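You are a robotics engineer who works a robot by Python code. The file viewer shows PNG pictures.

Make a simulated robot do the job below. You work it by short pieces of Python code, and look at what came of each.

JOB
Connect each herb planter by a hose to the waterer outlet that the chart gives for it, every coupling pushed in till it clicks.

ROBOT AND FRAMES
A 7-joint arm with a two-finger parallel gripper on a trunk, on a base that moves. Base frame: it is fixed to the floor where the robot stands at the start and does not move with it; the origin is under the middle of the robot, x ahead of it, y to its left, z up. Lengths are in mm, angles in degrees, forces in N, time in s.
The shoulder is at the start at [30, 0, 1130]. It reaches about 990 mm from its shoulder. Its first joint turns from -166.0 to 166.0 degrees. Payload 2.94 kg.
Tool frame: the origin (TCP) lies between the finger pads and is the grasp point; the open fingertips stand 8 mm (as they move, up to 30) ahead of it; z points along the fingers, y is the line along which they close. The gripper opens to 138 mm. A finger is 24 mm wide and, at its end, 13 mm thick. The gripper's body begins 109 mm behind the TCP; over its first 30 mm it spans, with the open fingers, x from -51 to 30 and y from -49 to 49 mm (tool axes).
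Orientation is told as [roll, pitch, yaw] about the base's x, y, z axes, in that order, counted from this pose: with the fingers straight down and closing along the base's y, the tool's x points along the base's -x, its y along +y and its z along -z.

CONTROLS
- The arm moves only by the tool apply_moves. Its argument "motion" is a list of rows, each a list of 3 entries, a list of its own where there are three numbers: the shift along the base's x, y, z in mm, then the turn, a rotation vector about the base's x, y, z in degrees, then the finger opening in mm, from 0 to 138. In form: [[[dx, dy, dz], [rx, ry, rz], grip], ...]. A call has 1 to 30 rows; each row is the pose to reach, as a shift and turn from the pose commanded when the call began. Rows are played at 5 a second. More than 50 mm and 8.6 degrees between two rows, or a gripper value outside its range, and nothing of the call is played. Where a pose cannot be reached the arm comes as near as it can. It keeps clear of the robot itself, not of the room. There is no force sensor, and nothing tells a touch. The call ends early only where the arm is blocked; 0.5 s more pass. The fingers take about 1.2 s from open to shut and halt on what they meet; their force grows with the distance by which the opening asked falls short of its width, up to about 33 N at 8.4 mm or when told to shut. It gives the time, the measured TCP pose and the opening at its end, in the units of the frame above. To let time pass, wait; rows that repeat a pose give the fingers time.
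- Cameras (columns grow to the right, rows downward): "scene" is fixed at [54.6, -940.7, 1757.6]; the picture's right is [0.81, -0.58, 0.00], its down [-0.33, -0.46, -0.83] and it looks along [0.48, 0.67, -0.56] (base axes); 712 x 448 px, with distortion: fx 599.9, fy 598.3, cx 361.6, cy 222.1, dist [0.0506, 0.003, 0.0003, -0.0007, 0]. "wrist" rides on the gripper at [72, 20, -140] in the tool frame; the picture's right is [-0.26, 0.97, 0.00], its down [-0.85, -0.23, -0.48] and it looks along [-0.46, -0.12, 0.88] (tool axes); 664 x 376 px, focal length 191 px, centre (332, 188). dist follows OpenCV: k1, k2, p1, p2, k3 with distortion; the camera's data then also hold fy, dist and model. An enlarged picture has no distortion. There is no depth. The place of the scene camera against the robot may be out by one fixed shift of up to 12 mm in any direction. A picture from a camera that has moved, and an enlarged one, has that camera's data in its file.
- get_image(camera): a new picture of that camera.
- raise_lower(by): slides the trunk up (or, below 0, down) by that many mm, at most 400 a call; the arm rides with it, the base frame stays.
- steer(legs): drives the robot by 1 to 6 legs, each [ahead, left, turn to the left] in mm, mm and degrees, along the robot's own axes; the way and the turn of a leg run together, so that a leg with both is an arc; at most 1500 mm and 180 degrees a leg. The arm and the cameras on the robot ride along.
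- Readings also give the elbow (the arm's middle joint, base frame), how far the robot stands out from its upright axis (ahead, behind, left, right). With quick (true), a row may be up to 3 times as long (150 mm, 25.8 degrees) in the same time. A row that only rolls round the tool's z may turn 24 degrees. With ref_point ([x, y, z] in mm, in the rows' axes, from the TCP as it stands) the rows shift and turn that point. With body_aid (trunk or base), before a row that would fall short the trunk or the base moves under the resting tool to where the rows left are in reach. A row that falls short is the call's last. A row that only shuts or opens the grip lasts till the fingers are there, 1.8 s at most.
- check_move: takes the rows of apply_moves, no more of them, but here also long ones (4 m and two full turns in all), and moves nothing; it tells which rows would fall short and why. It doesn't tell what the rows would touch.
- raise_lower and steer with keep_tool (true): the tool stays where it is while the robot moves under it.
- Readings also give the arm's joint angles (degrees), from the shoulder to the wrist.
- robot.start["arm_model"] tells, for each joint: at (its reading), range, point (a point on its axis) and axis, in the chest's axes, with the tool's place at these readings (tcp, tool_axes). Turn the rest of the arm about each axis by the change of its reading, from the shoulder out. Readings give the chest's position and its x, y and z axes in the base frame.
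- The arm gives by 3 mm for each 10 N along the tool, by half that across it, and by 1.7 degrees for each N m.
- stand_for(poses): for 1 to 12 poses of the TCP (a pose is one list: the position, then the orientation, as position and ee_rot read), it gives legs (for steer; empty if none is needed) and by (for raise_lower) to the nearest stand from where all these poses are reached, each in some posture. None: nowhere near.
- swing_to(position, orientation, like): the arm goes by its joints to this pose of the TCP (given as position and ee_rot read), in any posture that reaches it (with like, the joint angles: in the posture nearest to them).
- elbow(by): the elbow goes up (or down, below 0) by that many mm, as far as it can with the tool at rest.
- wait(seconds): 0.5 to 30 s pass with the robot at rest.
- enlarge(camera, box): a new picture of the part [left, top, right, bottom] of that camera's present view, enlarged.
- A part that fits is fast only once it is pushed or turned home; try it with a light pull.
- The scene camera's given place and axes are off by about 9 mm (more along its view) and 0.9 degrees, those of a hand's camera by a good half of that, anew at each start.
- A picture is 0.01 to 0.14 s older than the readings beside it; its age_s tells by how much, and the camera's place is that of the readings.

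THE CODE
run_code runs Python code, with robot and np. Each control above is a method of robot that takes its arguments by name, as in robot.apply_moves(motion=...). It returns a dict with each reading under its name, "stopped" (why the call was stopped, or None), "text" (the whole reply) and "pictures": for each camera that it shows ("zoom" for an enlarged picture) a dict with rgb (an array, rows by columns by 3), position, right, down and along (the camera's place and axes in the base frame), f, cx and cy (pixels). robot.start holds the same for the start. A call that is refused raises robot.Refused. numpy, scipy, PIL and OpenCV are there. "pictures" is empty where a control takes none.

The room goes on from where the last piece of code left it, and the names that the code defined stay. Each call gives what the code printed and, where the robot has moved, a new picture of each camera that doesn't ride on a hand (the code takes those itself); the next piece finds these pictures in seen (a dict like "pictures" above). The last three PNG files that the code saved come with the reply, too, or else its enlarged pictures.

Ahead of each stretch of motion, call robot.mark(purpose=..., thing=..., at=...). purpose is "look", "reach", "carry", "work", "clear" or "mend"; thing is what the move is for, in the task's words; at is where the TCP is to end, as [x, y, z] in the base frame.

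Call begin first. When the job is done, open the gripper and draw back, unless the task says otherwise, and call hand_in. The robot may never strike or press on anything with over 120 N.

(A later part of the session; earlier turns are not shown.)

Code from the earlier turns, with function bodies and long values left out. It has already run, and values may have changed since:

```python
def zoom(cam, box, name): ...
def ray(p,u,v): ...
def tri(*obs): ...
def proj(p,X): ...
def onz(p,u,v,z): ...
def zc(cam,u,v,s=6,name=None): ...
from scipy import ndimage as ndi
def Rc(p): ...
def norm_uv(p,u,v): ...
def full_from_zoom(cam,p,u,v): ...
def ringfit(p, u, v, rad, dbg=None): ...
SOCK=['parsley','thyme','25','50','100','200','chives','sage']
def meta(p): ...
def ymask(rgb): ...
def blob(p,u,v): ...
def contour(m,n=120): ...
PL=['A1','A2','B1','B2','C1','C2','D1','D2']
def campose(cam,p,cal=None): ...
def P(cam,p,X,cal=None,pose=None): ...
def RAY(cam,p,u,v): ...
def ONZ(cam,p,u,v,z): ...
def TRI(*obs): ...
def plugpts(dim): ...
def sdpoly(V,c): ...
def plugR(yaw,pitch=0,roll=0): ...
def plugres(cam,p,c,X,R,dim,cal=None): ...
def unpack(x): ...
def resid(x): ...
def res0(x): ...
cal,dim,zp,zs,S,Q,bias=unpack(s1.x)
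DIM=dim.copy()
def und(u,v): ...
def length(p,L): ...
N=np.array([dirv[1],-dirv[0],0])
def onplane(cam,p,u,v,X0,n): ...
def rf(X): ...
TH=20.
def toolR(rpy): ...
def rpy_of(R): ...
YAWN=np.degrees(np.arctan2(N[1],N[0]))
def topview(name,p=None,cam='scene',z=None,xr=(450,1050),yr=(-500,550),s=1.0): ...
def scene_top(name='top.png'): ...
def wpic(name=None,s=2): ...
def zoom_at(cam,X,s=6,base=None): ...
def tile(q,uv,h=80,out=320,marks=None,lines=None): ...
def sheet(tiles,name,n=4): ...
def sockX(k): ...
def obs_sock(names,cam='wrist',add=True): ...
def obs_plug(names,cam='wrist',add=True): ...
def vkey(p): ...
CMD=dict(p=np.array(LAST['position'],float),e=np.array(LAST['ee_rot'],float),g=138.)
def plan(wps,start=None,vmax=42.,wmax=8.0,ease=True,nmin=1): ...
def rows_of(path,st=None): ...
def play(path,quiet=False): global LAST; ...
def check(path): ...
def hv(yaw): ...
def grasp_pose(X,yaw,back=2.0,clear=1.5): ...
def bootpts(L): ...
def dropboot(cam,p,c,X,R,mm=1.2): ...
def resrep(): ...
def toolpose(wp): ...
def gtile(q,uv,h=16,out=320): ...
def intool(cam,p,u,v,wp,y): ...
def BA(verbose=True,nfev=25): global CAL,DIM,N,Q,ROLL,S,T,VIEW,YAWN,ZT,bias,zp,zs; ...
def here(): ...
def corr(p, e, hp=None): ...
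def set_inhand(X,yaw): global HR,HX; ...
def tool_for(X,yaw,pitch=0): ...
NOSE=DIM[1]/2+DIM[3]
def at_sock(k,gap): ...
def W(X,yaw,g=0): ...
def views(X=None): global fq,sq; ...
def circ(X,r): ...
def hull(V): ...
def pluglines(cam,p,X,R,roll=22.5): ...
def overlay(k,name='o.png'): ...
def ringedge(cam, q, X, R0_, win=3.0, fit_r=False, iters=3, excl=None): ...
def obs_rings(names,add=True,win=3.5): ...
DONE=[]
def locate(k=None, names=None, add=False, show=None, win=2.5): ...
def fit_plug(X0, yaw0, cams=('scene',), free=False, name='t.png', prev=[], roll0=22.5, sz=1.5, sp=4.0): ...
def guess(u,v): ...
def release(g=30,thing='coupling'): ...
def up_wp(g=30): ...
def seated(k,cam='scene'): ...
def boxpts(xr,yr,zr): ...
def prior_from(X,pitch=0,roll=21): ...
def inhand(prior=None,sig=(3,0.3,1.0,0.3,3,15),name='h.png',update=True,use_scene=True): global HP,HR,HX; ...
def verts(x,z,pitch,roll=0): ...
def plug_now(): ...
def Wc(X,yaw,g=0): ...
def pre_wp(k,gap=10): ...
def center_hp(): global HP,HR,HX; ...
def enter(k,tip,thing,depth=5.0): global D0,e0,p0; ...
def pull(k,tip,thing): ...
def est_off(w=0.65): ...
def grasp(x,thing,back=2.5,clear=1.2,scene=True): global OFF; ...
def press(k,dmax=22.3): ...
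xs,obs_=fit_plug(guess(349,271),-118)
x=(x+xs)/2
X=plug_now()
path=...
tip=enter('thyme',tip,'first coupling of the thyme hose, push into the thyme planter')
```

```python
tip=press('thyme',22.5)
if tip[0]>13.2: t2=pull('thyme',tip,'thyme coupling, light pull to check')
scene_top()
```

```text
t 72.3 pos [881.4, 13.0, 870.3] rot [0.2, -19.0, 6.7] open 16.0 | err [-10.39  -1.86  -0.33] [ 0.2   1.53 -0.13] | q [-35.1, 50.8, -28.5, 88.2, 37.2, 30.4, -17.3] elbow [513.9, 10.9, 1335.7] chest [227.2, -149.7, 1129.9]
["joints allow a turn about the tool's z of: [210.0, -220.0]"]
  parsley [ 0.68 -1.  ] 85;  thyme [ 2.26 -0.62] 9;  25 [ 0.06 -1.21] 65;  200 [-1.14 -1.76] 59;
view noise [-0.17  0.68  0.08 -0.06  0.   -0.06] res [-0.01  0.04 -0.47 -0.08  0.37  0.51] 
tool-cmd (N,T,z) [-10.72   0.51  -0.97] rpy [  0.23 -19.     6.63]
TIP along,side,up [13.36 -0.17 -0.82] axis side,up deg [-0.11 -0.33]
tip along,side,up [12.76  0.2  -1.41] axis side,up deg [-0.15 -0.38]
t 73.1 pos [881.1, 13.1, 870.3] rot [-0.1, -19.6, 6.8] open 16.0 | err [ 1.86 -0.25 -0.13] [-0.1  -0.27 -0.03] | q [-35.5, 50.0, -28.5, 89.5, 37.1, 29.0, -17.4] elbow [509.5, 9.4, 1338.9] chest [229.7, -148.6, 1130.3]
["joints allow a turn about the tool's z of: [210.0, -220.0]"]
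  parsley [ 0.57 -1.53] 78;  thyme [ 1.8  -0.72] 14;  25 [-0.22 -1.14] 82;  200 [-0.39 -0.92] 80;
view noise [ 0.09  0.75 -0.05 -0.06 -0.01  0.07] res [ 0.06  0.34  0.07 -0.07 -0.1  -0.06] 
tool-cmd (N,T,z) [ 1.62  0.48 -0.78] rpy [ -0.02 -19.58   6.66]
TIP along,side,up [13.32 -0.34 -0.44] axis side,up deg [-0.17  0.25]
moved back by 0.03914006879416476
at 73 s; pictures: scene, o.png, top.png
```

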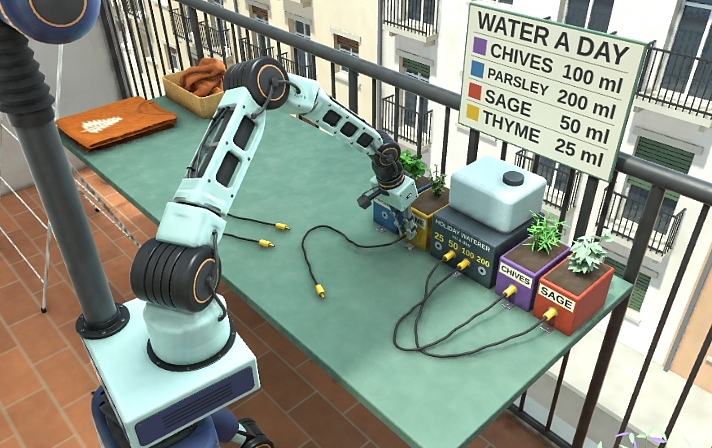

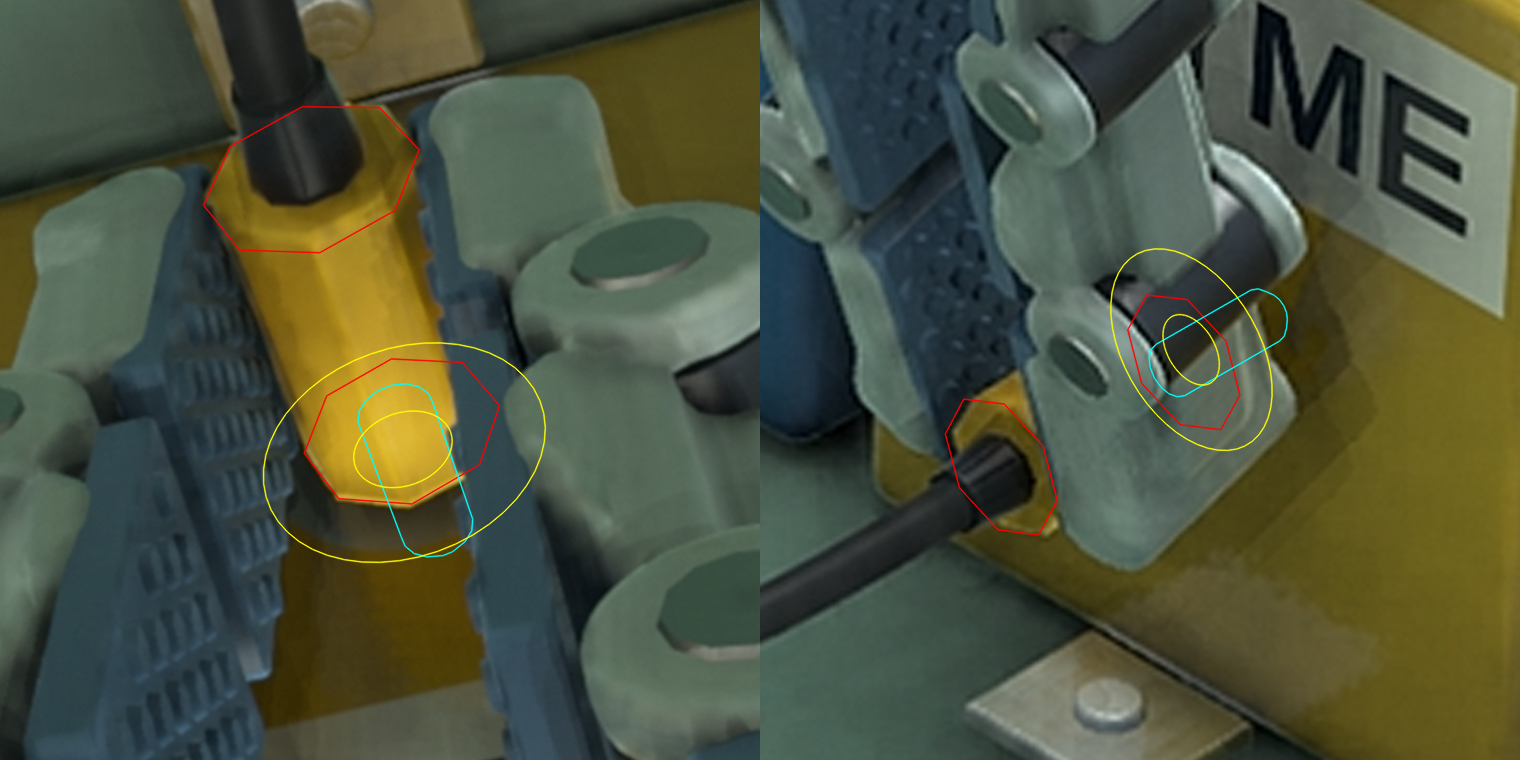

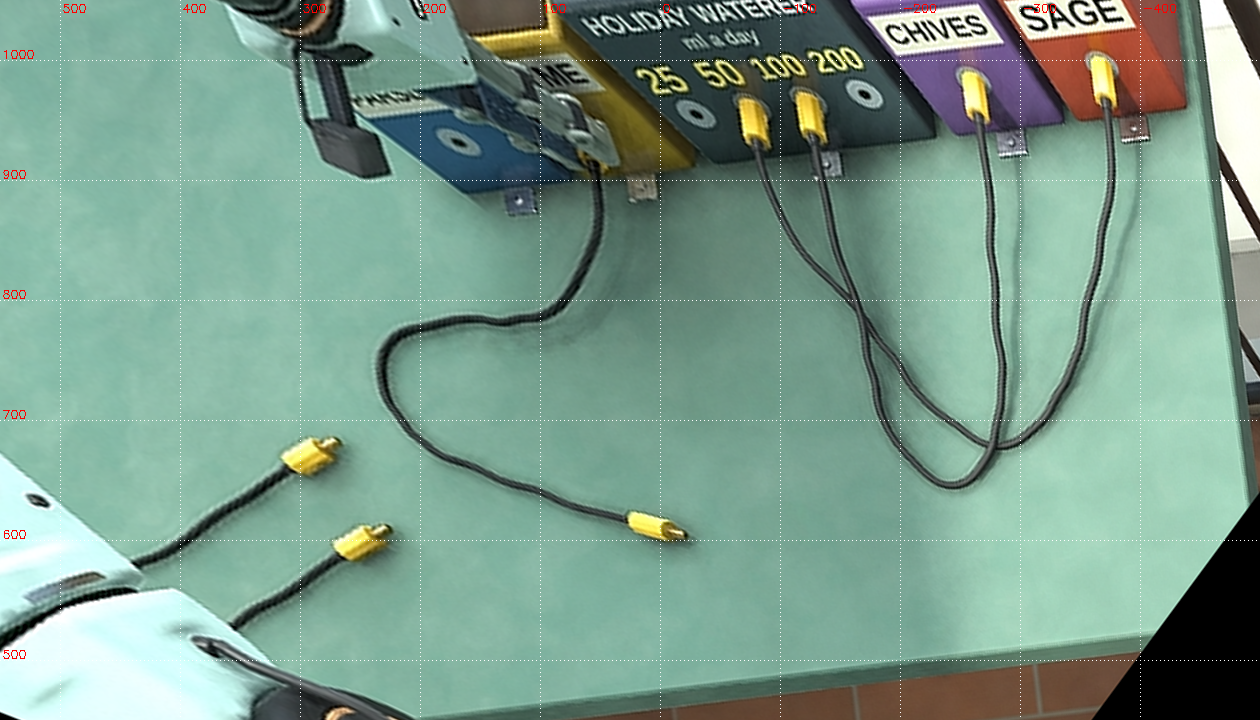

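```python
DONE.append('thyme')
OFF=np.array([0.0,0.0,0.0])
xs,obs_=fit_plug(guess(321,290),-105)
gp,ge=grasp_pose(xs,xs[3],back=2.5,clear=1.2)
path=plan([up_wp(),([745,12,940],[0,-TH,-48],30),(gp-OFF+[0,0,42],ge,32)],start=dict(CMD,g=30));print(len(path));check(path)
release(30,'thyme coupling')
robot.mark(purpose='reach',thing='second coupling of the thyme hose',at=[float(a) for a in gp])
play(path)
x,ob=fit_plug(xs[:3],xs[3],cams=('wrist',),prev=obs_)
def seat_tile(k,out=500):
    X=sockX(k)-N*DIM[1]/2;q_,uv=zoom_at('scene',X,6)
    return tile(q_,uv,q_['f']*28/((X-q_['position'])@q_['along']),out,lines=pluglines('scene',q_,X,plugR(YAWN),22)[:2])
sheet([seat_tile('thyme'),seat_tile('50')],'s.png',2)
```

```text
plug [ 609.09    1.23  806.98 -104.77   -0.06   24.87] rms 0.37188487078113164
17
every row is in reach
t 77.8 pos [612.3, 12.6, 873.8] rot [0.3, -20.0, -104.8] open 31.3 | err [-0.04 -0.97 -1.1 ] [ 0.3   0.   -0.03] | q [-83.7, 61.9, -68.3, 112.4, 46.5, 61.7, 97.7] elbow [323.5, 170.9, 1288.2] chest [229.3, -148.5, 1129.4]
["joints allow a turn about the tool's z of: [90.0, -360.0]"]
plug [ 609.16    1.08  806.83 -105.02   -0.64   24.42] rms 0.3665684754255078
at 78 s; pictures: scene, t.png, s.png
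```

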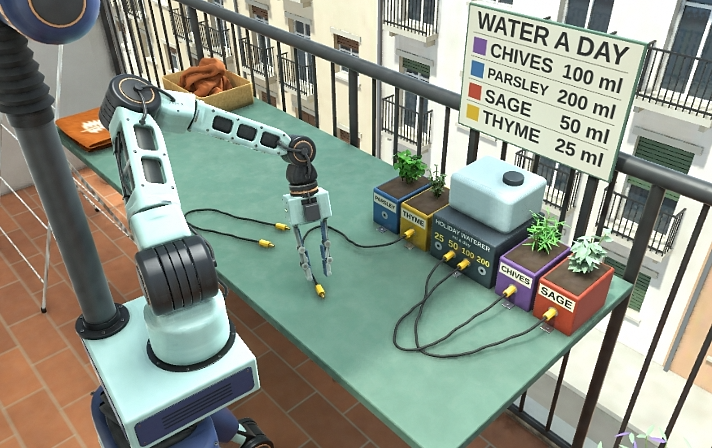

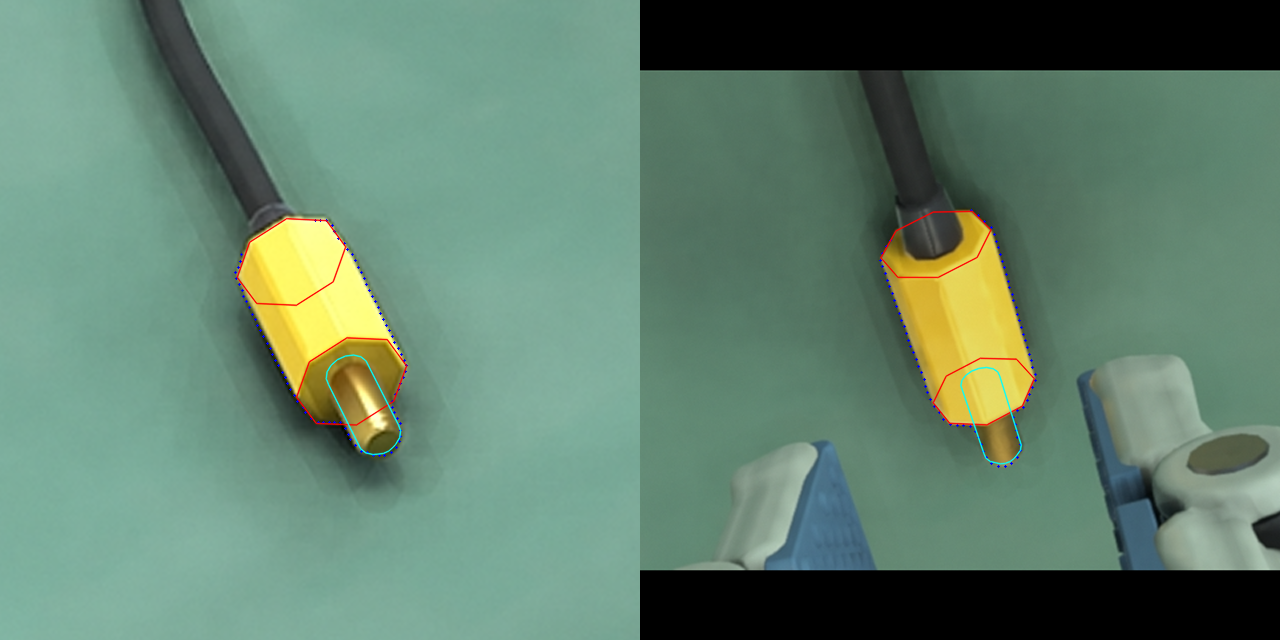

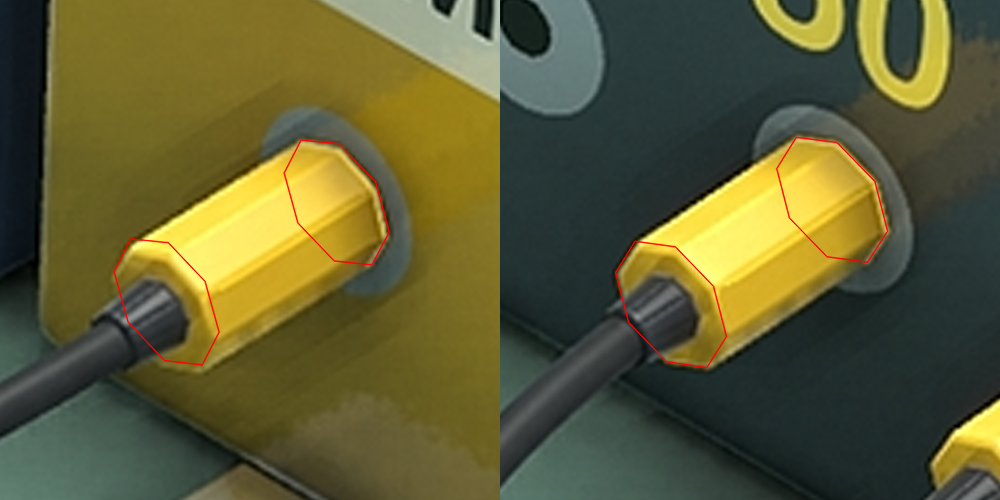

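```python
x=(x+xs)/2
grasp(x,'second coupling of the thyme hose')
```

```text
offset [-0.43 -0.27 -0.58] cam [-0.63  0.14 -0.36]
t 79.5 pos [612.0, 12.9, 833.4] rot [0.3, -20.0, -105.2] open 16.0 | err [-0.83 -0.85 -0.07] [ 0.3   0.   -0.31] | q [-81.5, 66.0, -64.1, 111.7, 50.8, 58.8, 97.2] elbow [341.3, 179.2, 1261.6] chest [228.6, -150.5, 1129.8]
["joints allow a turn about the tool's z of: [90.0, -360.0]"]
offset [-0.87 -0.76  0.04] cam [-1.04 -1.04  0.33]
inhand [-3.53  0.55 28.88  0.01 -1.06 22.16] prior [-2.76  0.   28.88  0.   -0.35 21.  ] scene shift [-0.85  0.23  0.07] rms 0.3848793402486113 [83, 68]
at 80 s; pictures: scene, h.png
```

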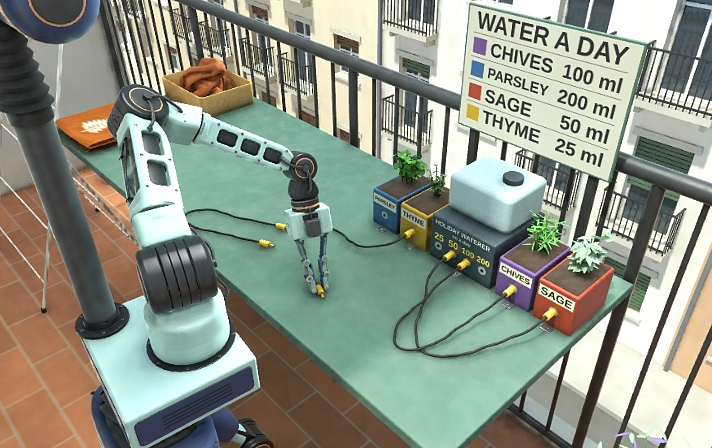

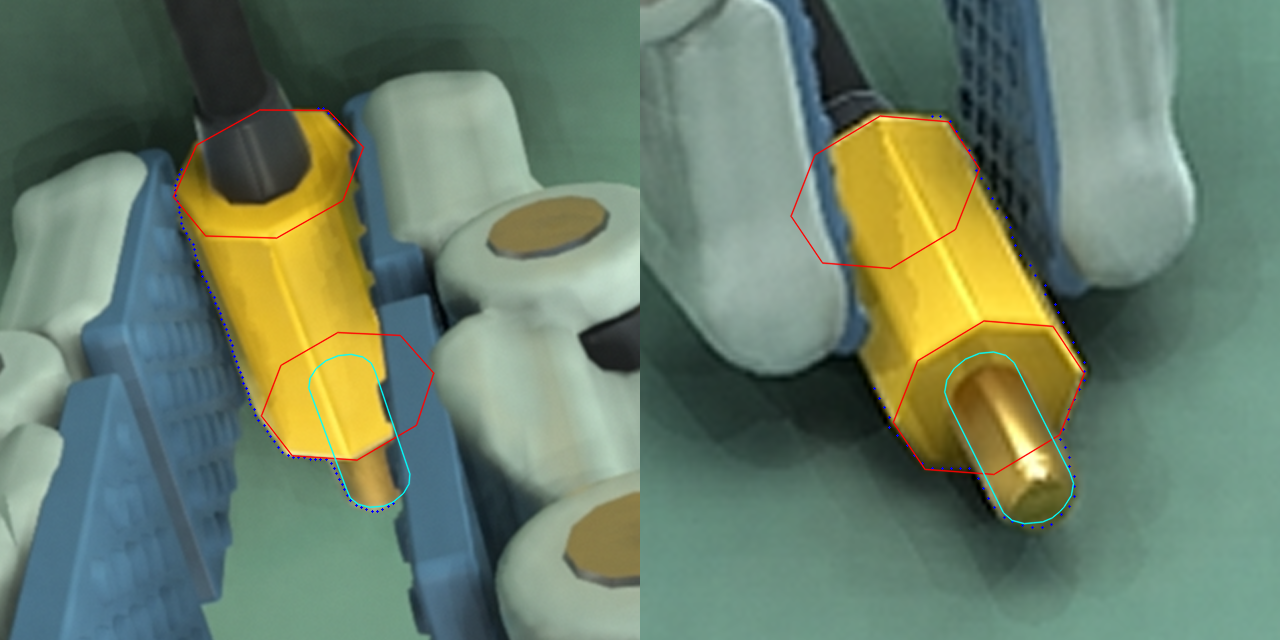

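```python
OFF=np.array([-1.0,0.6,-0.2])
X=plug_now()
path=plan([Wc(X+[3,-8,38],-99),Wc([680,-55,885],-55),Wc([770,-82,880],-12),Wc(sockX('25')-N*(NOSE+48)+[0,-1,9],YAWN-1),pre_wp('25')],vmax=36,wmax=7.5);print(len(path));check(path)
robot.mark(purpose='carry',thing='second coupling of the thyme hose, to the 25 ml outlet',at=[float(a) for a in path[-1,:3]])
play(path)
inhand(sig=(0.7,0.4,0.3,0.2,1,10),use_scene=False,update=False);tip=locate('25',add=True);overlay('25')
```

```text
18
every row is in reach
t 83.6 pos [868.6, -77.2, 868.9] rot [0.1, -19.0, 6.8] open 16.0 | err [ 0.46 -1.14 -1.26] [ 0.1  -0.06 -0.03] | q [-22.8, 45.3, -22.0, 96.2, 36.0, 25.4, -28.1] elbow [520.9, -56.3, 1359.3] chest [228.5, -150.6, 1129.9]
["joints allow a turn about the tool's z of: [220.0, -220.0]"]
inhand [-3.6   0.35 28.9  -0.09 -0.44 33.7 ] prior [-3.53  0.   28.88  0.   -1.06 22.16] scene shift [0. 0. 0.] rms 0.5800059133187888 [83]
  parsley [-2.26  1.16] 90;  25 [-1.58  0.95] 38;  200 [-1.29  0.84] 88;
view noise [ 0.91 -0.8  -0.07  0.07  0.09 -0.05] res [-0.01 -0.19  0.56 -0.11  0.01 -0.  ] 
tool-cmd (N,T,z) [-0.43 -0.72 -1.31] rpy [  0.1  -18.97   6.79]
TIP along,side,up [-9.49 -1.4  -1.1 ] axis side,up deg [-0.01  0.02]
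tip along,side,up [-9.07 -2.84 -0.49] axis side,up deg [-0.11  0.07]
at 84 s; pictures: scene, h.png, o.png
```

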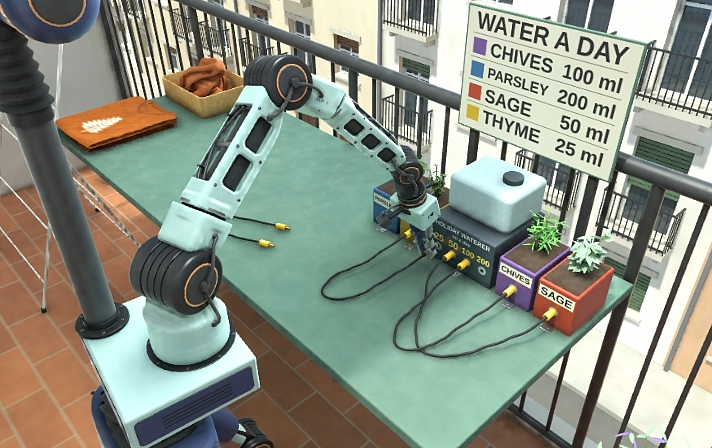

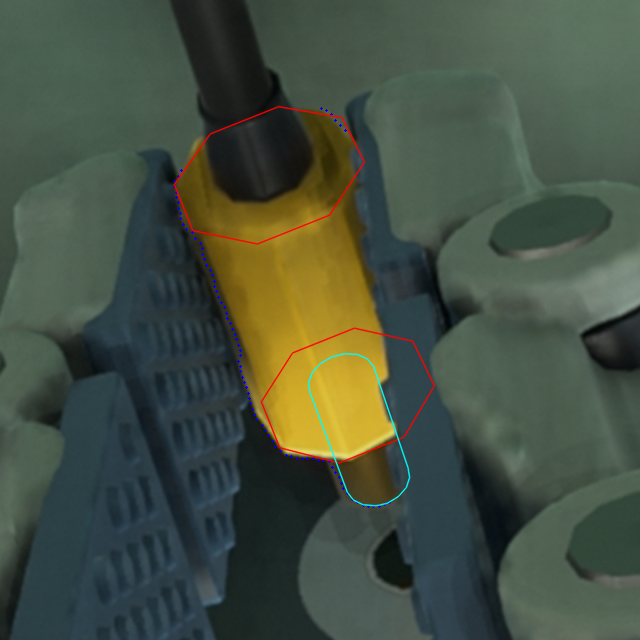

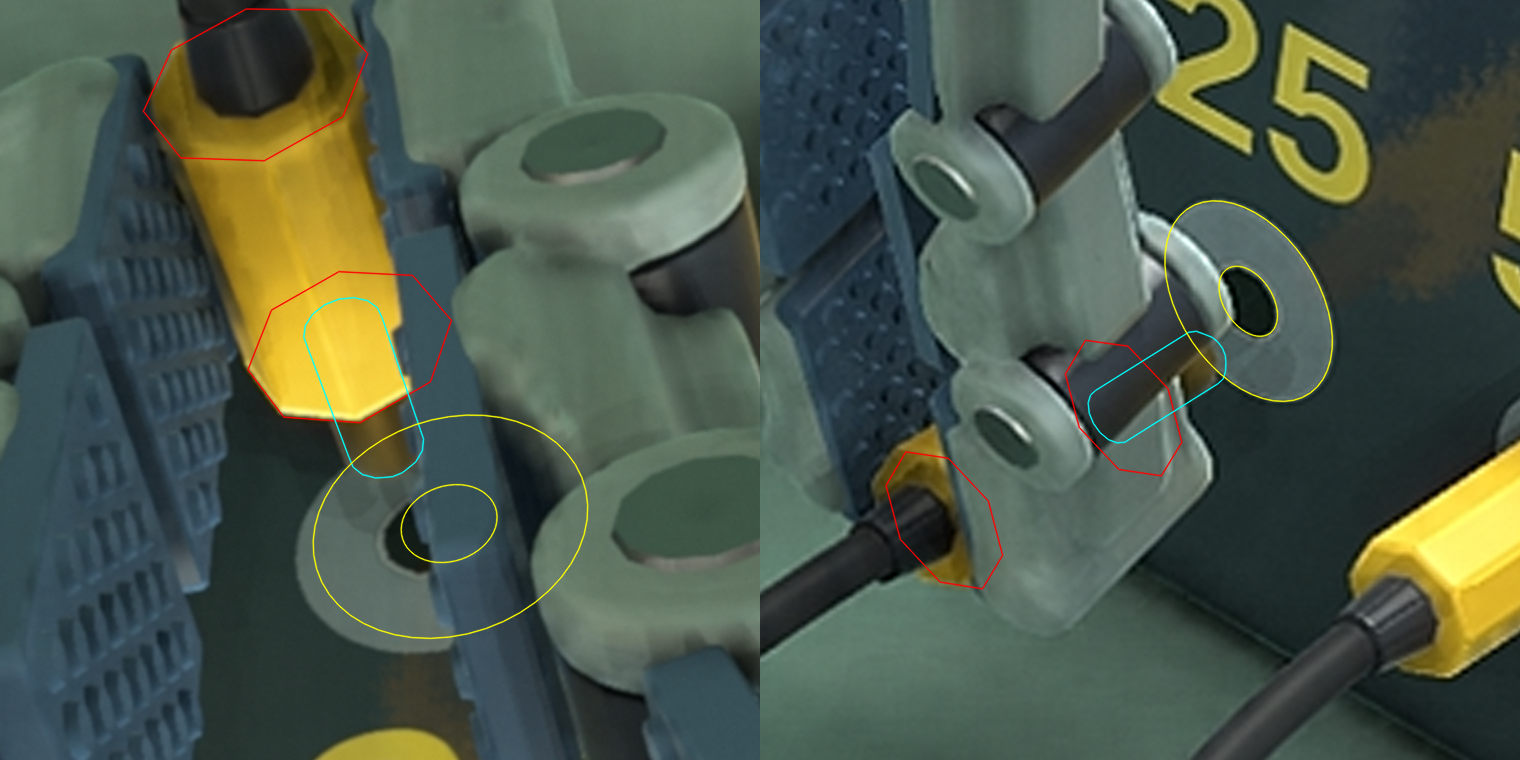

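```python
tip=enter('25',tip+[0,0.1,-0.1],'second coupling of the thyme hose, push into the 25 ml outlet')
```

```text
t 84.8 pos [880.7, -74.6, 870.3] rot [0.1, -18.6, 6.7] open 16.0 | err [-1.68 -1.56 -1.06] [ 0.1   0.34 -0.13] | q [-23.1, 47.0, -22.9, 92.6, 35.2, 27.9, -26.4] elbow [525.2, -49.2, 1352.6] chest [228.4, -150.5, 1129.8]
["joints allow a turn about the tool's z of: [220.0, -220.0]"]
  parsley [ 0.08 -0.26] 89;  25 [ 0.31 -0.22] 32;  200 [ 0.63 -0.23] 88;
view noise [-0.2   0.17 -0.48 -0.02 -0.03  0.01] res [ 0.07  0.02  0.03 -0.03 -0.2   0.07] 
tool-cmd (N,T,z) [-2.1  -0.41 -0.42] rpy [  0.13 -18.62   6.62]
TIP along,side,up [3.17 0.13 0.76] axis side,up deg [-0.16 -0.32]
tip along,side,up [3.43 0.41 0.28] axis side,up deg [-0.14 -0.33]
at 85 s; pictures: scene, o.png
```

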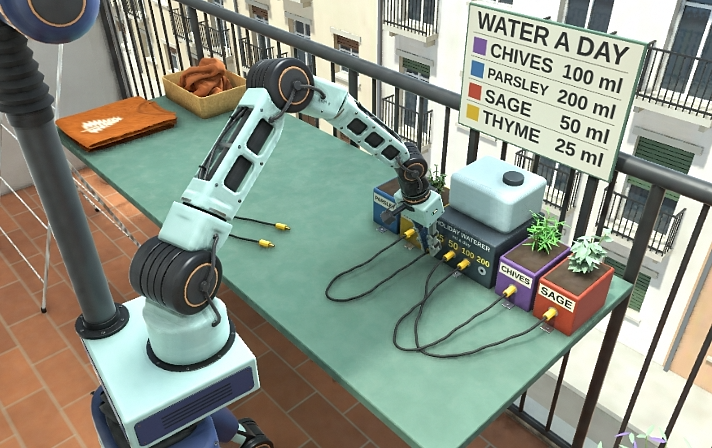

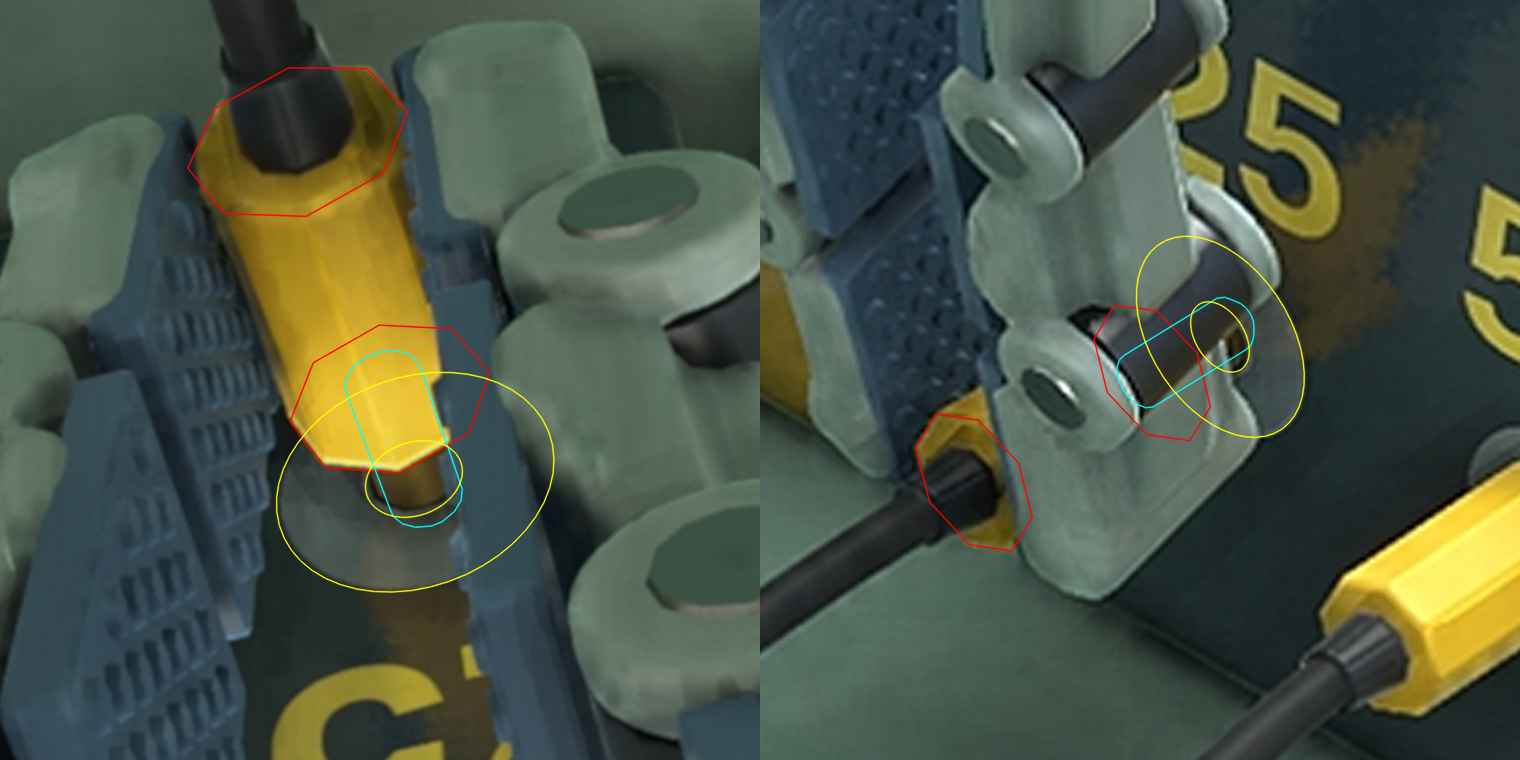

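```python
tip=press('25',22.5)
if tip[0]>13.2: t2=pull('25',tip,'25 ml coupling, light pull to check')
scene_top()
```

```text
t 85.9 pos [891.6, -73.7, 870.1] rot [0.2, -18.8, 6.6] open 16.0 | err [-8.15 -2.74 -1.46] [ 0.2   1.34 -0.23] | q [-22.8, 48.5, -22.9, 89.9, 35.1, 28.9, -25.7] elbow [529.8, -47.4, 1346.2] chest [226.9, -149.1, 1130.7]
["joints allow a turn about the tool's z of: [220.0, -220.0]"]
  parsley [-2.66  1.13] 90;  25 [ 2.15 -1.64] 19;  200 [0.22 1.38] 90;
view noise [ 0.34 -0.78 -0.97  0.08  0.08  0.02] res [ 0.19 -0.08 -0.09 -0.17] 
tool-cmd (N,T,z) [-9.21 -0.72 -1.15] rpy [  0.27 -18.79   6.59]
TIP along,side,up [13.63 -0.12  0.34] axis side,up deg [-0.15 -0.16]
tip along,side,up [14.87 -1.13  0.4 ] axis side,up deg [-0.2 -0.1]
t 86.6 pos [891.5, -73.6, 870.2] rot [-0.2, -19.2, 6.7] open 16.0 | err [ 4.03 -1.17 -1.16] [-0.2  -0.26 -0.13] | q [-23.1, 47.9, -23.0, 90.9, 34.9, 28.1, -25.6] elbow [529.8, -48.7, 1347.2] chest [230.0, -149.8, 1130.8]
["joints allow a turn about the tool's z of: [220.0, -220.0]"]
  parsley [ 1.2  -0.77] 86;  25 [ 0.89 -0.47] 26;  200 [ 0.66 -0.23] 75;
view noise [-0.32  0.35  0.03 -0.03 -0.06  0.06] res [-0.01  0.18 -0.12 -0.08] 
tool-cmd (N,T,z) [ 2.88  0.06 -1.02] rpy [ -0.1  -19.2    6.45]
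TIP along,side,up [13.54  0.32  0.55] axis side,up deg [-0.4   0.25]
moved back by 0.09378417660021476
at 87 s; pictures: scene, o.png, top.png
```

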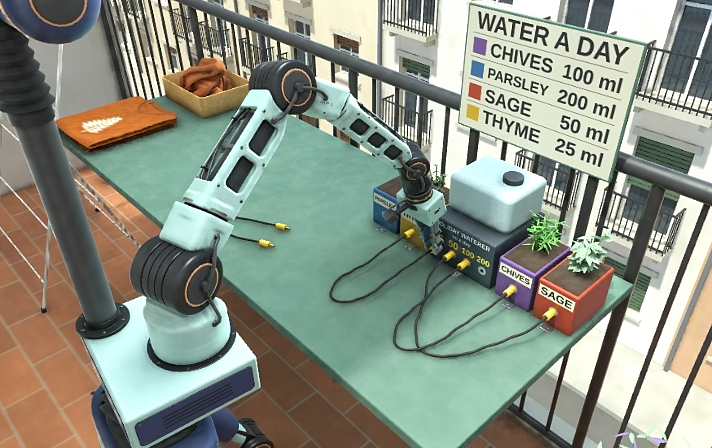

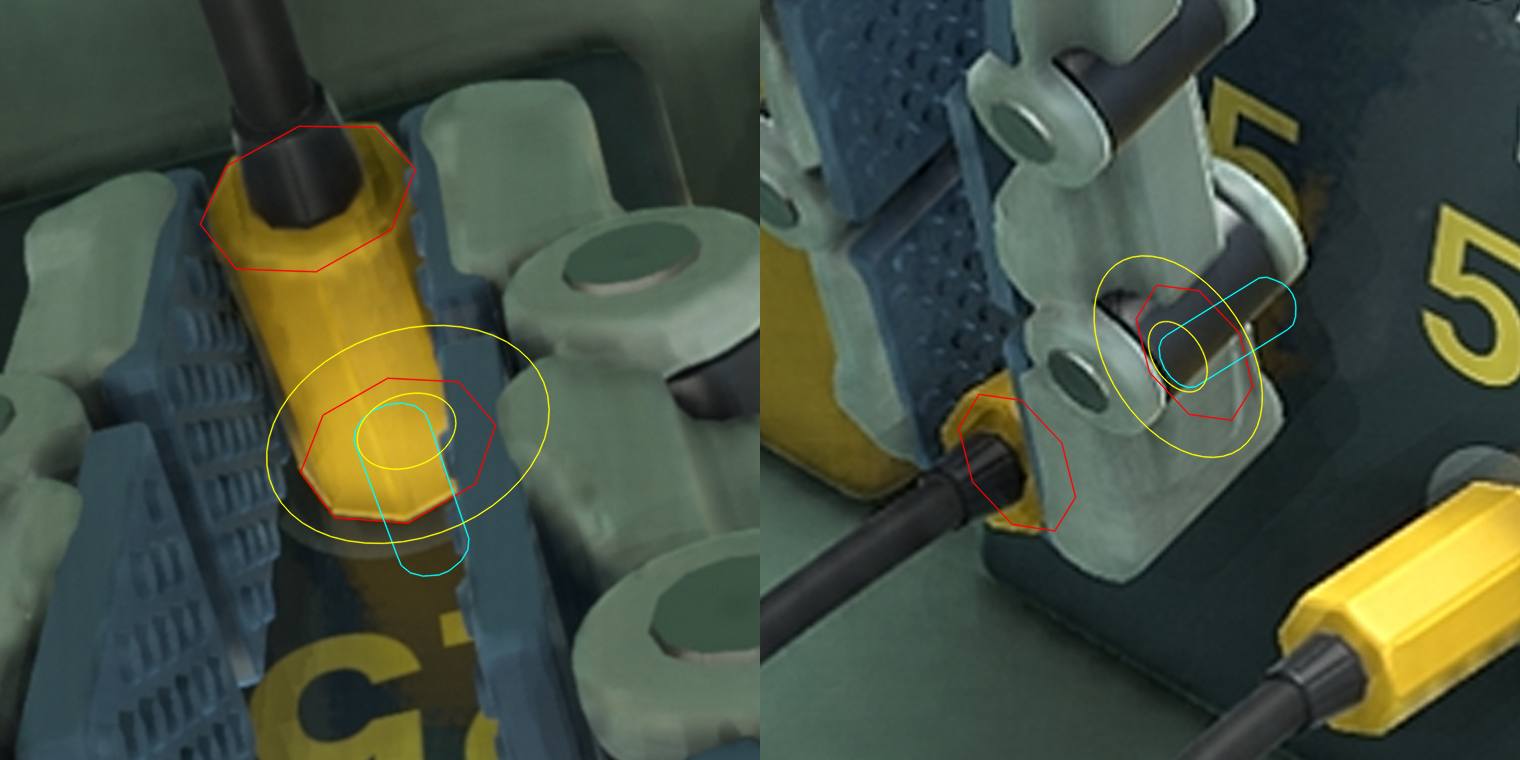

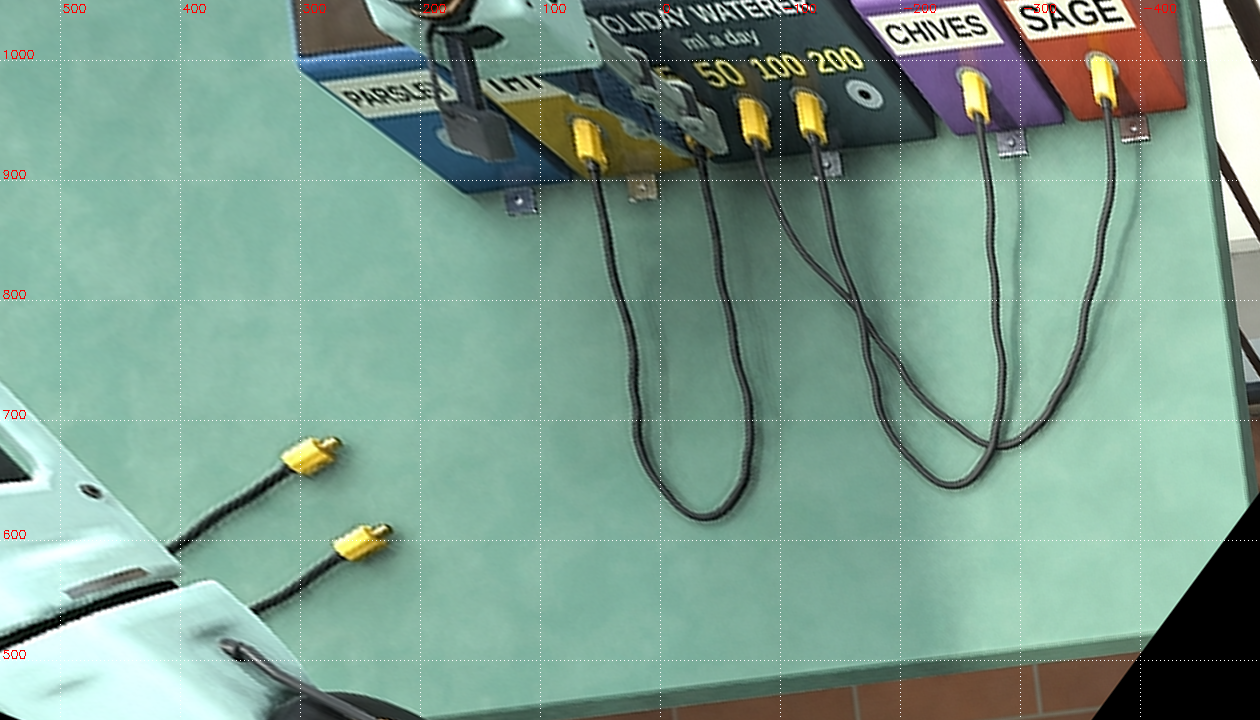

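```python
DONE.append('25')
OFF=np.array([0.0,0.0,0.0])
xs,obs_=fit_plug(np.r_[Q[PL.index('A2')][:2],zp],Q[PL.index('A2')][2])
gp,ge=grasp_pose(xs,xs[3],back=2.5,clear=1.2)
path=plan([up_wp(),([775,100,950],[0,-TH,-26],30),(gp-OFF+[0,0,42],ge,32)],start=dict(CMD,g=30));print(len(path));check(path)
release(30,'25 ml coupling')
robot.mark(purpose='reach',thing='first coupling of the parsley hose',at=[float(a) for a in gp])
play(path)
x,ob=fit_plug(xs[:3],xs[3],cams=('wrist',),prev=obs_)
seated('25');sheet([seat_tile('25'),seat_tile('50')],'s.png',2)
```

```text
plug [666.53 285.88 807.08 -58.68  -1.13   6.5 ] rms 0.48608289004064714
13
every row is in reach
t 90.5 pos [660.6, 295.1, 876.3] rot [-0.1, -19.9, -58.5] open 31.1 | err [ 0.7  -1.68  1.4 ] [-0.1   0.1   0.18] | q [-83.0, 70.3, -56.5, 66.4, 35.3, 70.2, 94.3] elbow [331.9, 187.7, 1231.6] chest [228.8, -149.3, 1129.5]
["joints allow a turn about the tool's z of: [90.0, -300.0]"]
plug [668.04 286.54 805.96 -59.73  -2.12  10.06] rms 0.8045483034189839
25 gap,roll,yaw,pitch [-0.58 24.29 -0.19  0.12] med 164.19725011248633
at 91 s; pictures: scene, t.png, s.png
```

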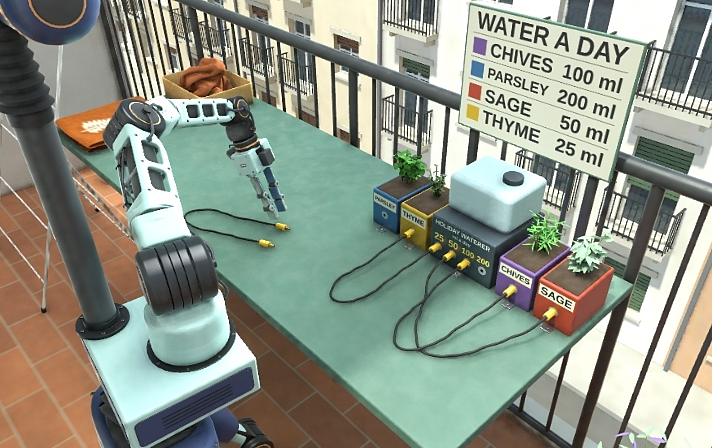

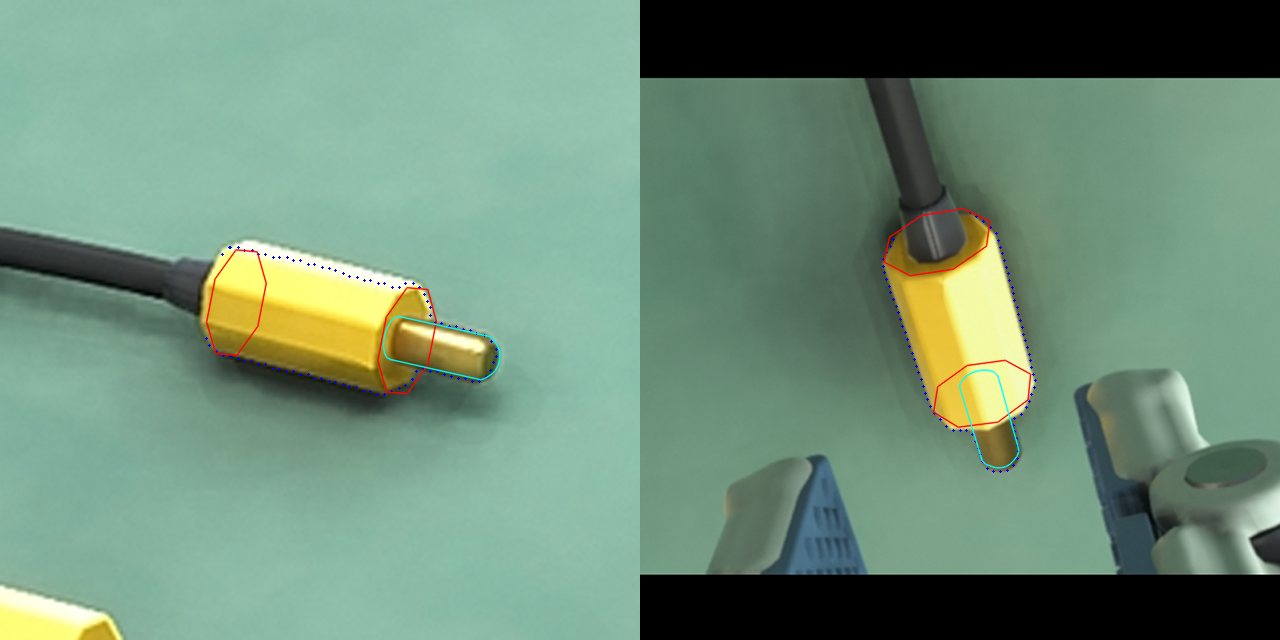

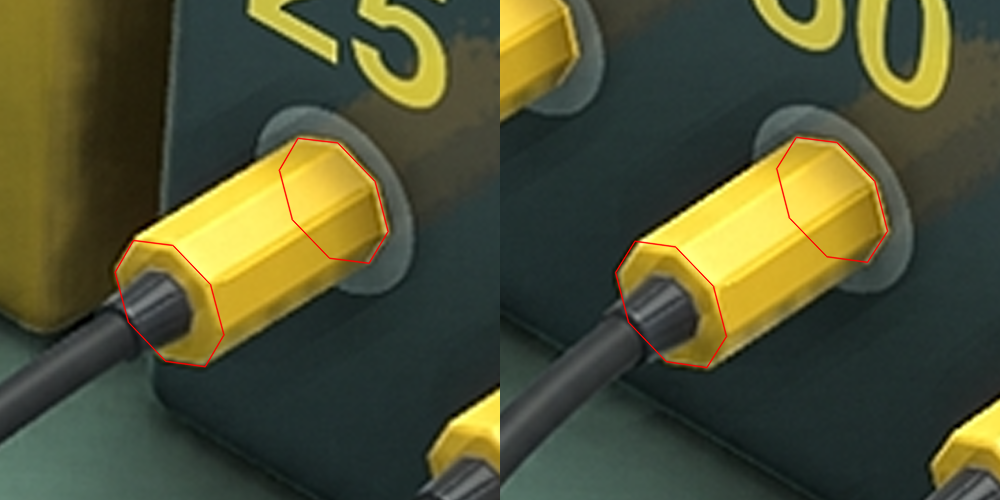

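```python
def ymask(rgb):
    f=rgb.astype(float);R,G,B=f[...,0],f[...,1],f[...,2]
    m=(R-G>-18)&(R-B>22)&(G-B>12)&(G>0.62*R)
    m|=(R>228)&(G>228)&ndi.binary_dilation(m,iterations=8)
    m=ndi.binary_closing(m,iterations=1);m=ndi.binary_fill_holes(m)
    return ndi.binary_opening(m,iterations=1)
xs,obs_=fit_plug(np.r_[Q[PL.index('A2')][:2],zp],Q[PL.index('A2')][2])
x,ob=fit_plug(xs[:3],xs[3],cams=('wrist',),prev=obs_,sz=0.4,sp=0.5)
assert np.linalg.norm(x[:2]-xs[:2])<2.5
x=(x+xs)/2;x[4]=0
grasp(x,'first coupling of the parsley hose')
```

```text
plug [667.29 286.54 806.88 -60.24  -1.04  21.63] rms 0.2332457747461954
plug [668.03 286.56 806.53 -59.91  -0.61  20.18] rms 0.5568185503938604
offset [ 0.21 -0.75  0.56] cam [ 0.58 -0.65  0.63]
t 92.2 pos [660.6, 297.9, 833.4] rot [0.1, -20.0, -60.1] open 16.0 | err [-0.49 -0.47  1.06] [ 0.1   0.   -0.03] | q [-81.6, 74.3, -54.4, 64.3, 36.5, 68.2, 97.1] elbow [341.3, 192.3, 1206.7] chest [228.8, -149.3, 1129.5]
["joints allow a turn about the tool's z of: [80.0, -310.0]"]
offset [-0.43 -0.21  0.13] cam [-0.3  -0.05 -0.57]
inhand [-4.96  0.43 28.61  0.01  0.08 22.44] prior [-3.58  0.   28.62  0.    0.   21.  ] scene shift [-0.6   0.85  0.14] rms 0.3401769747066237 [79, 56]
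at 92 s; pictures: scene, t.png, h.png
```

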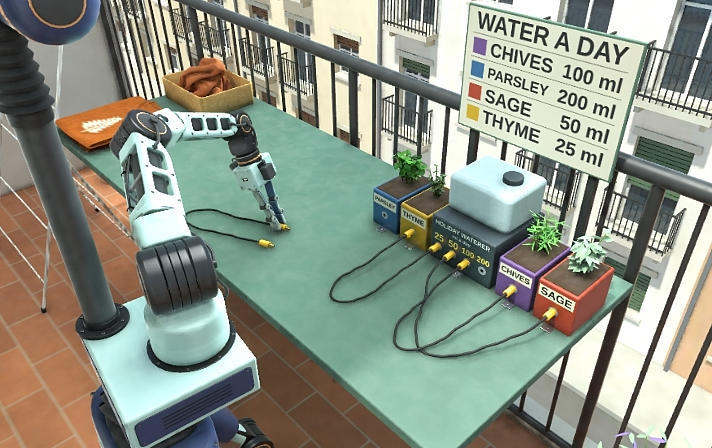

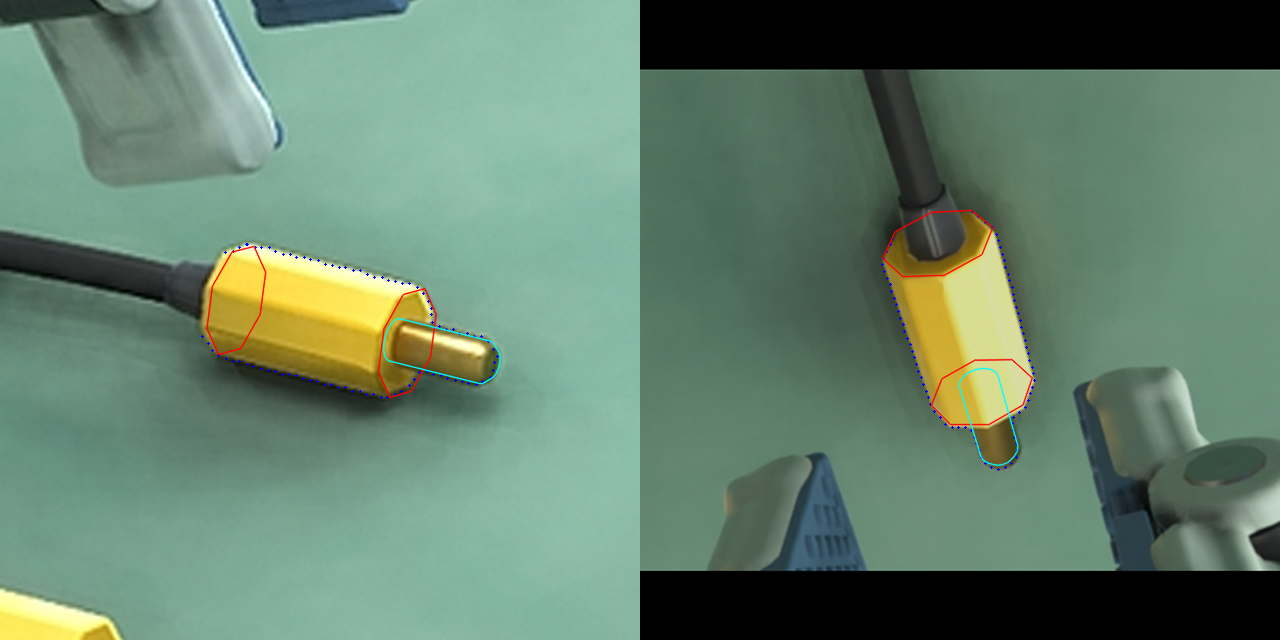

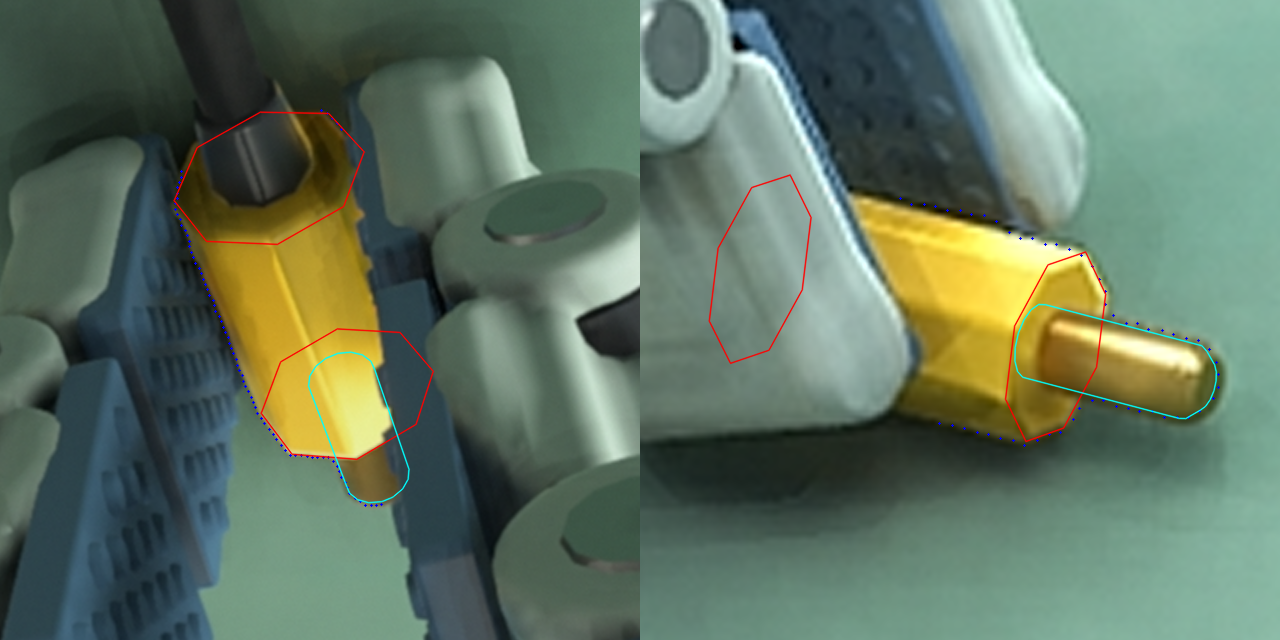

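```python
OFF=np.array([-0.8,0.2,-0.3])
X=plug_now()
path=plan([Wc(X+[6,-10,36],-57),Wc([740,175,878],-30),Wc(sockX('parsley')-N*(NOSE+48)+[0,5,12],YAWN-4),pre_wp('parsley')],vmax=34,wmax=7.0);print(len(path));check(path)
robot.mark(purpose='carry',thing='first coupling of the parsley hose, to the parsley planter',at=[float(a) for a in path[-1,:3]])
play(path)
inhand(sig=(0.7,0.4,0.3,0.2,1,10),use_scene=False,update=False);tip=locate('parsley',names=SOCK,show='t.png');overlay('parsley')
```

```text
12
every row is in reach
t 95.1 pos [845.1, 114.0, 869.0] rot [-0.2, -20.1, 7.2] open 16.0 | err [ 1.57  0.6  -0.26] [-0.2  -0.02  0.37] | q [-46.9, 50.7, -29.1, 88.8, 30.2, 28.4, -0.8] elbow [475.3, 57.9, 1334.5] chest [228.6, -148.8, 1130.1]
["joints allow a turn about the tool's z of: [190.0, -240.0]"]
inhand [-4.59  0.5  28.65 -0.01  0.06 28.96] prior [-4.96  0.   28.61  0.    0.08 22.44] scene shift [0. 0. 0.] rms 0.5198974174433754 [81]
  parsley [-1.26 -0.49] 46;  thyme [-0.8 -0.3] 62;  25 [-0.77 -0.32] 66;  50 [-0.72 -0.33] 66;  100 [-0.61 -0.29] 55;  200 [-0.68 -0.32] 69;  chives [-0.29 -0.19] 41;
view noise [ 0.92 -0.01 -0.51 -0.02  0.    0.02] res [ 1.11  0.04 -0.14 -0.08  0.01  0.   -0.04  0.06 -0.12  0.02  0.12  0.05
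 -0.24 -0.1 ] 
tool-cmd (N,T,z) [ 0.29  1.01 -0.37] rpy [ -0.05 -20.13   6.82]
TIP along,side,up [-8.91  0.68 -0.04] axis side,up deg [-0.02  0.05]
tip along,side,up [-8.8  -0.27 -0.5 ] axis side,up deg [-0.01  0.03]
at 96 s; pictures: scene, h.png, t.png, o.png
```

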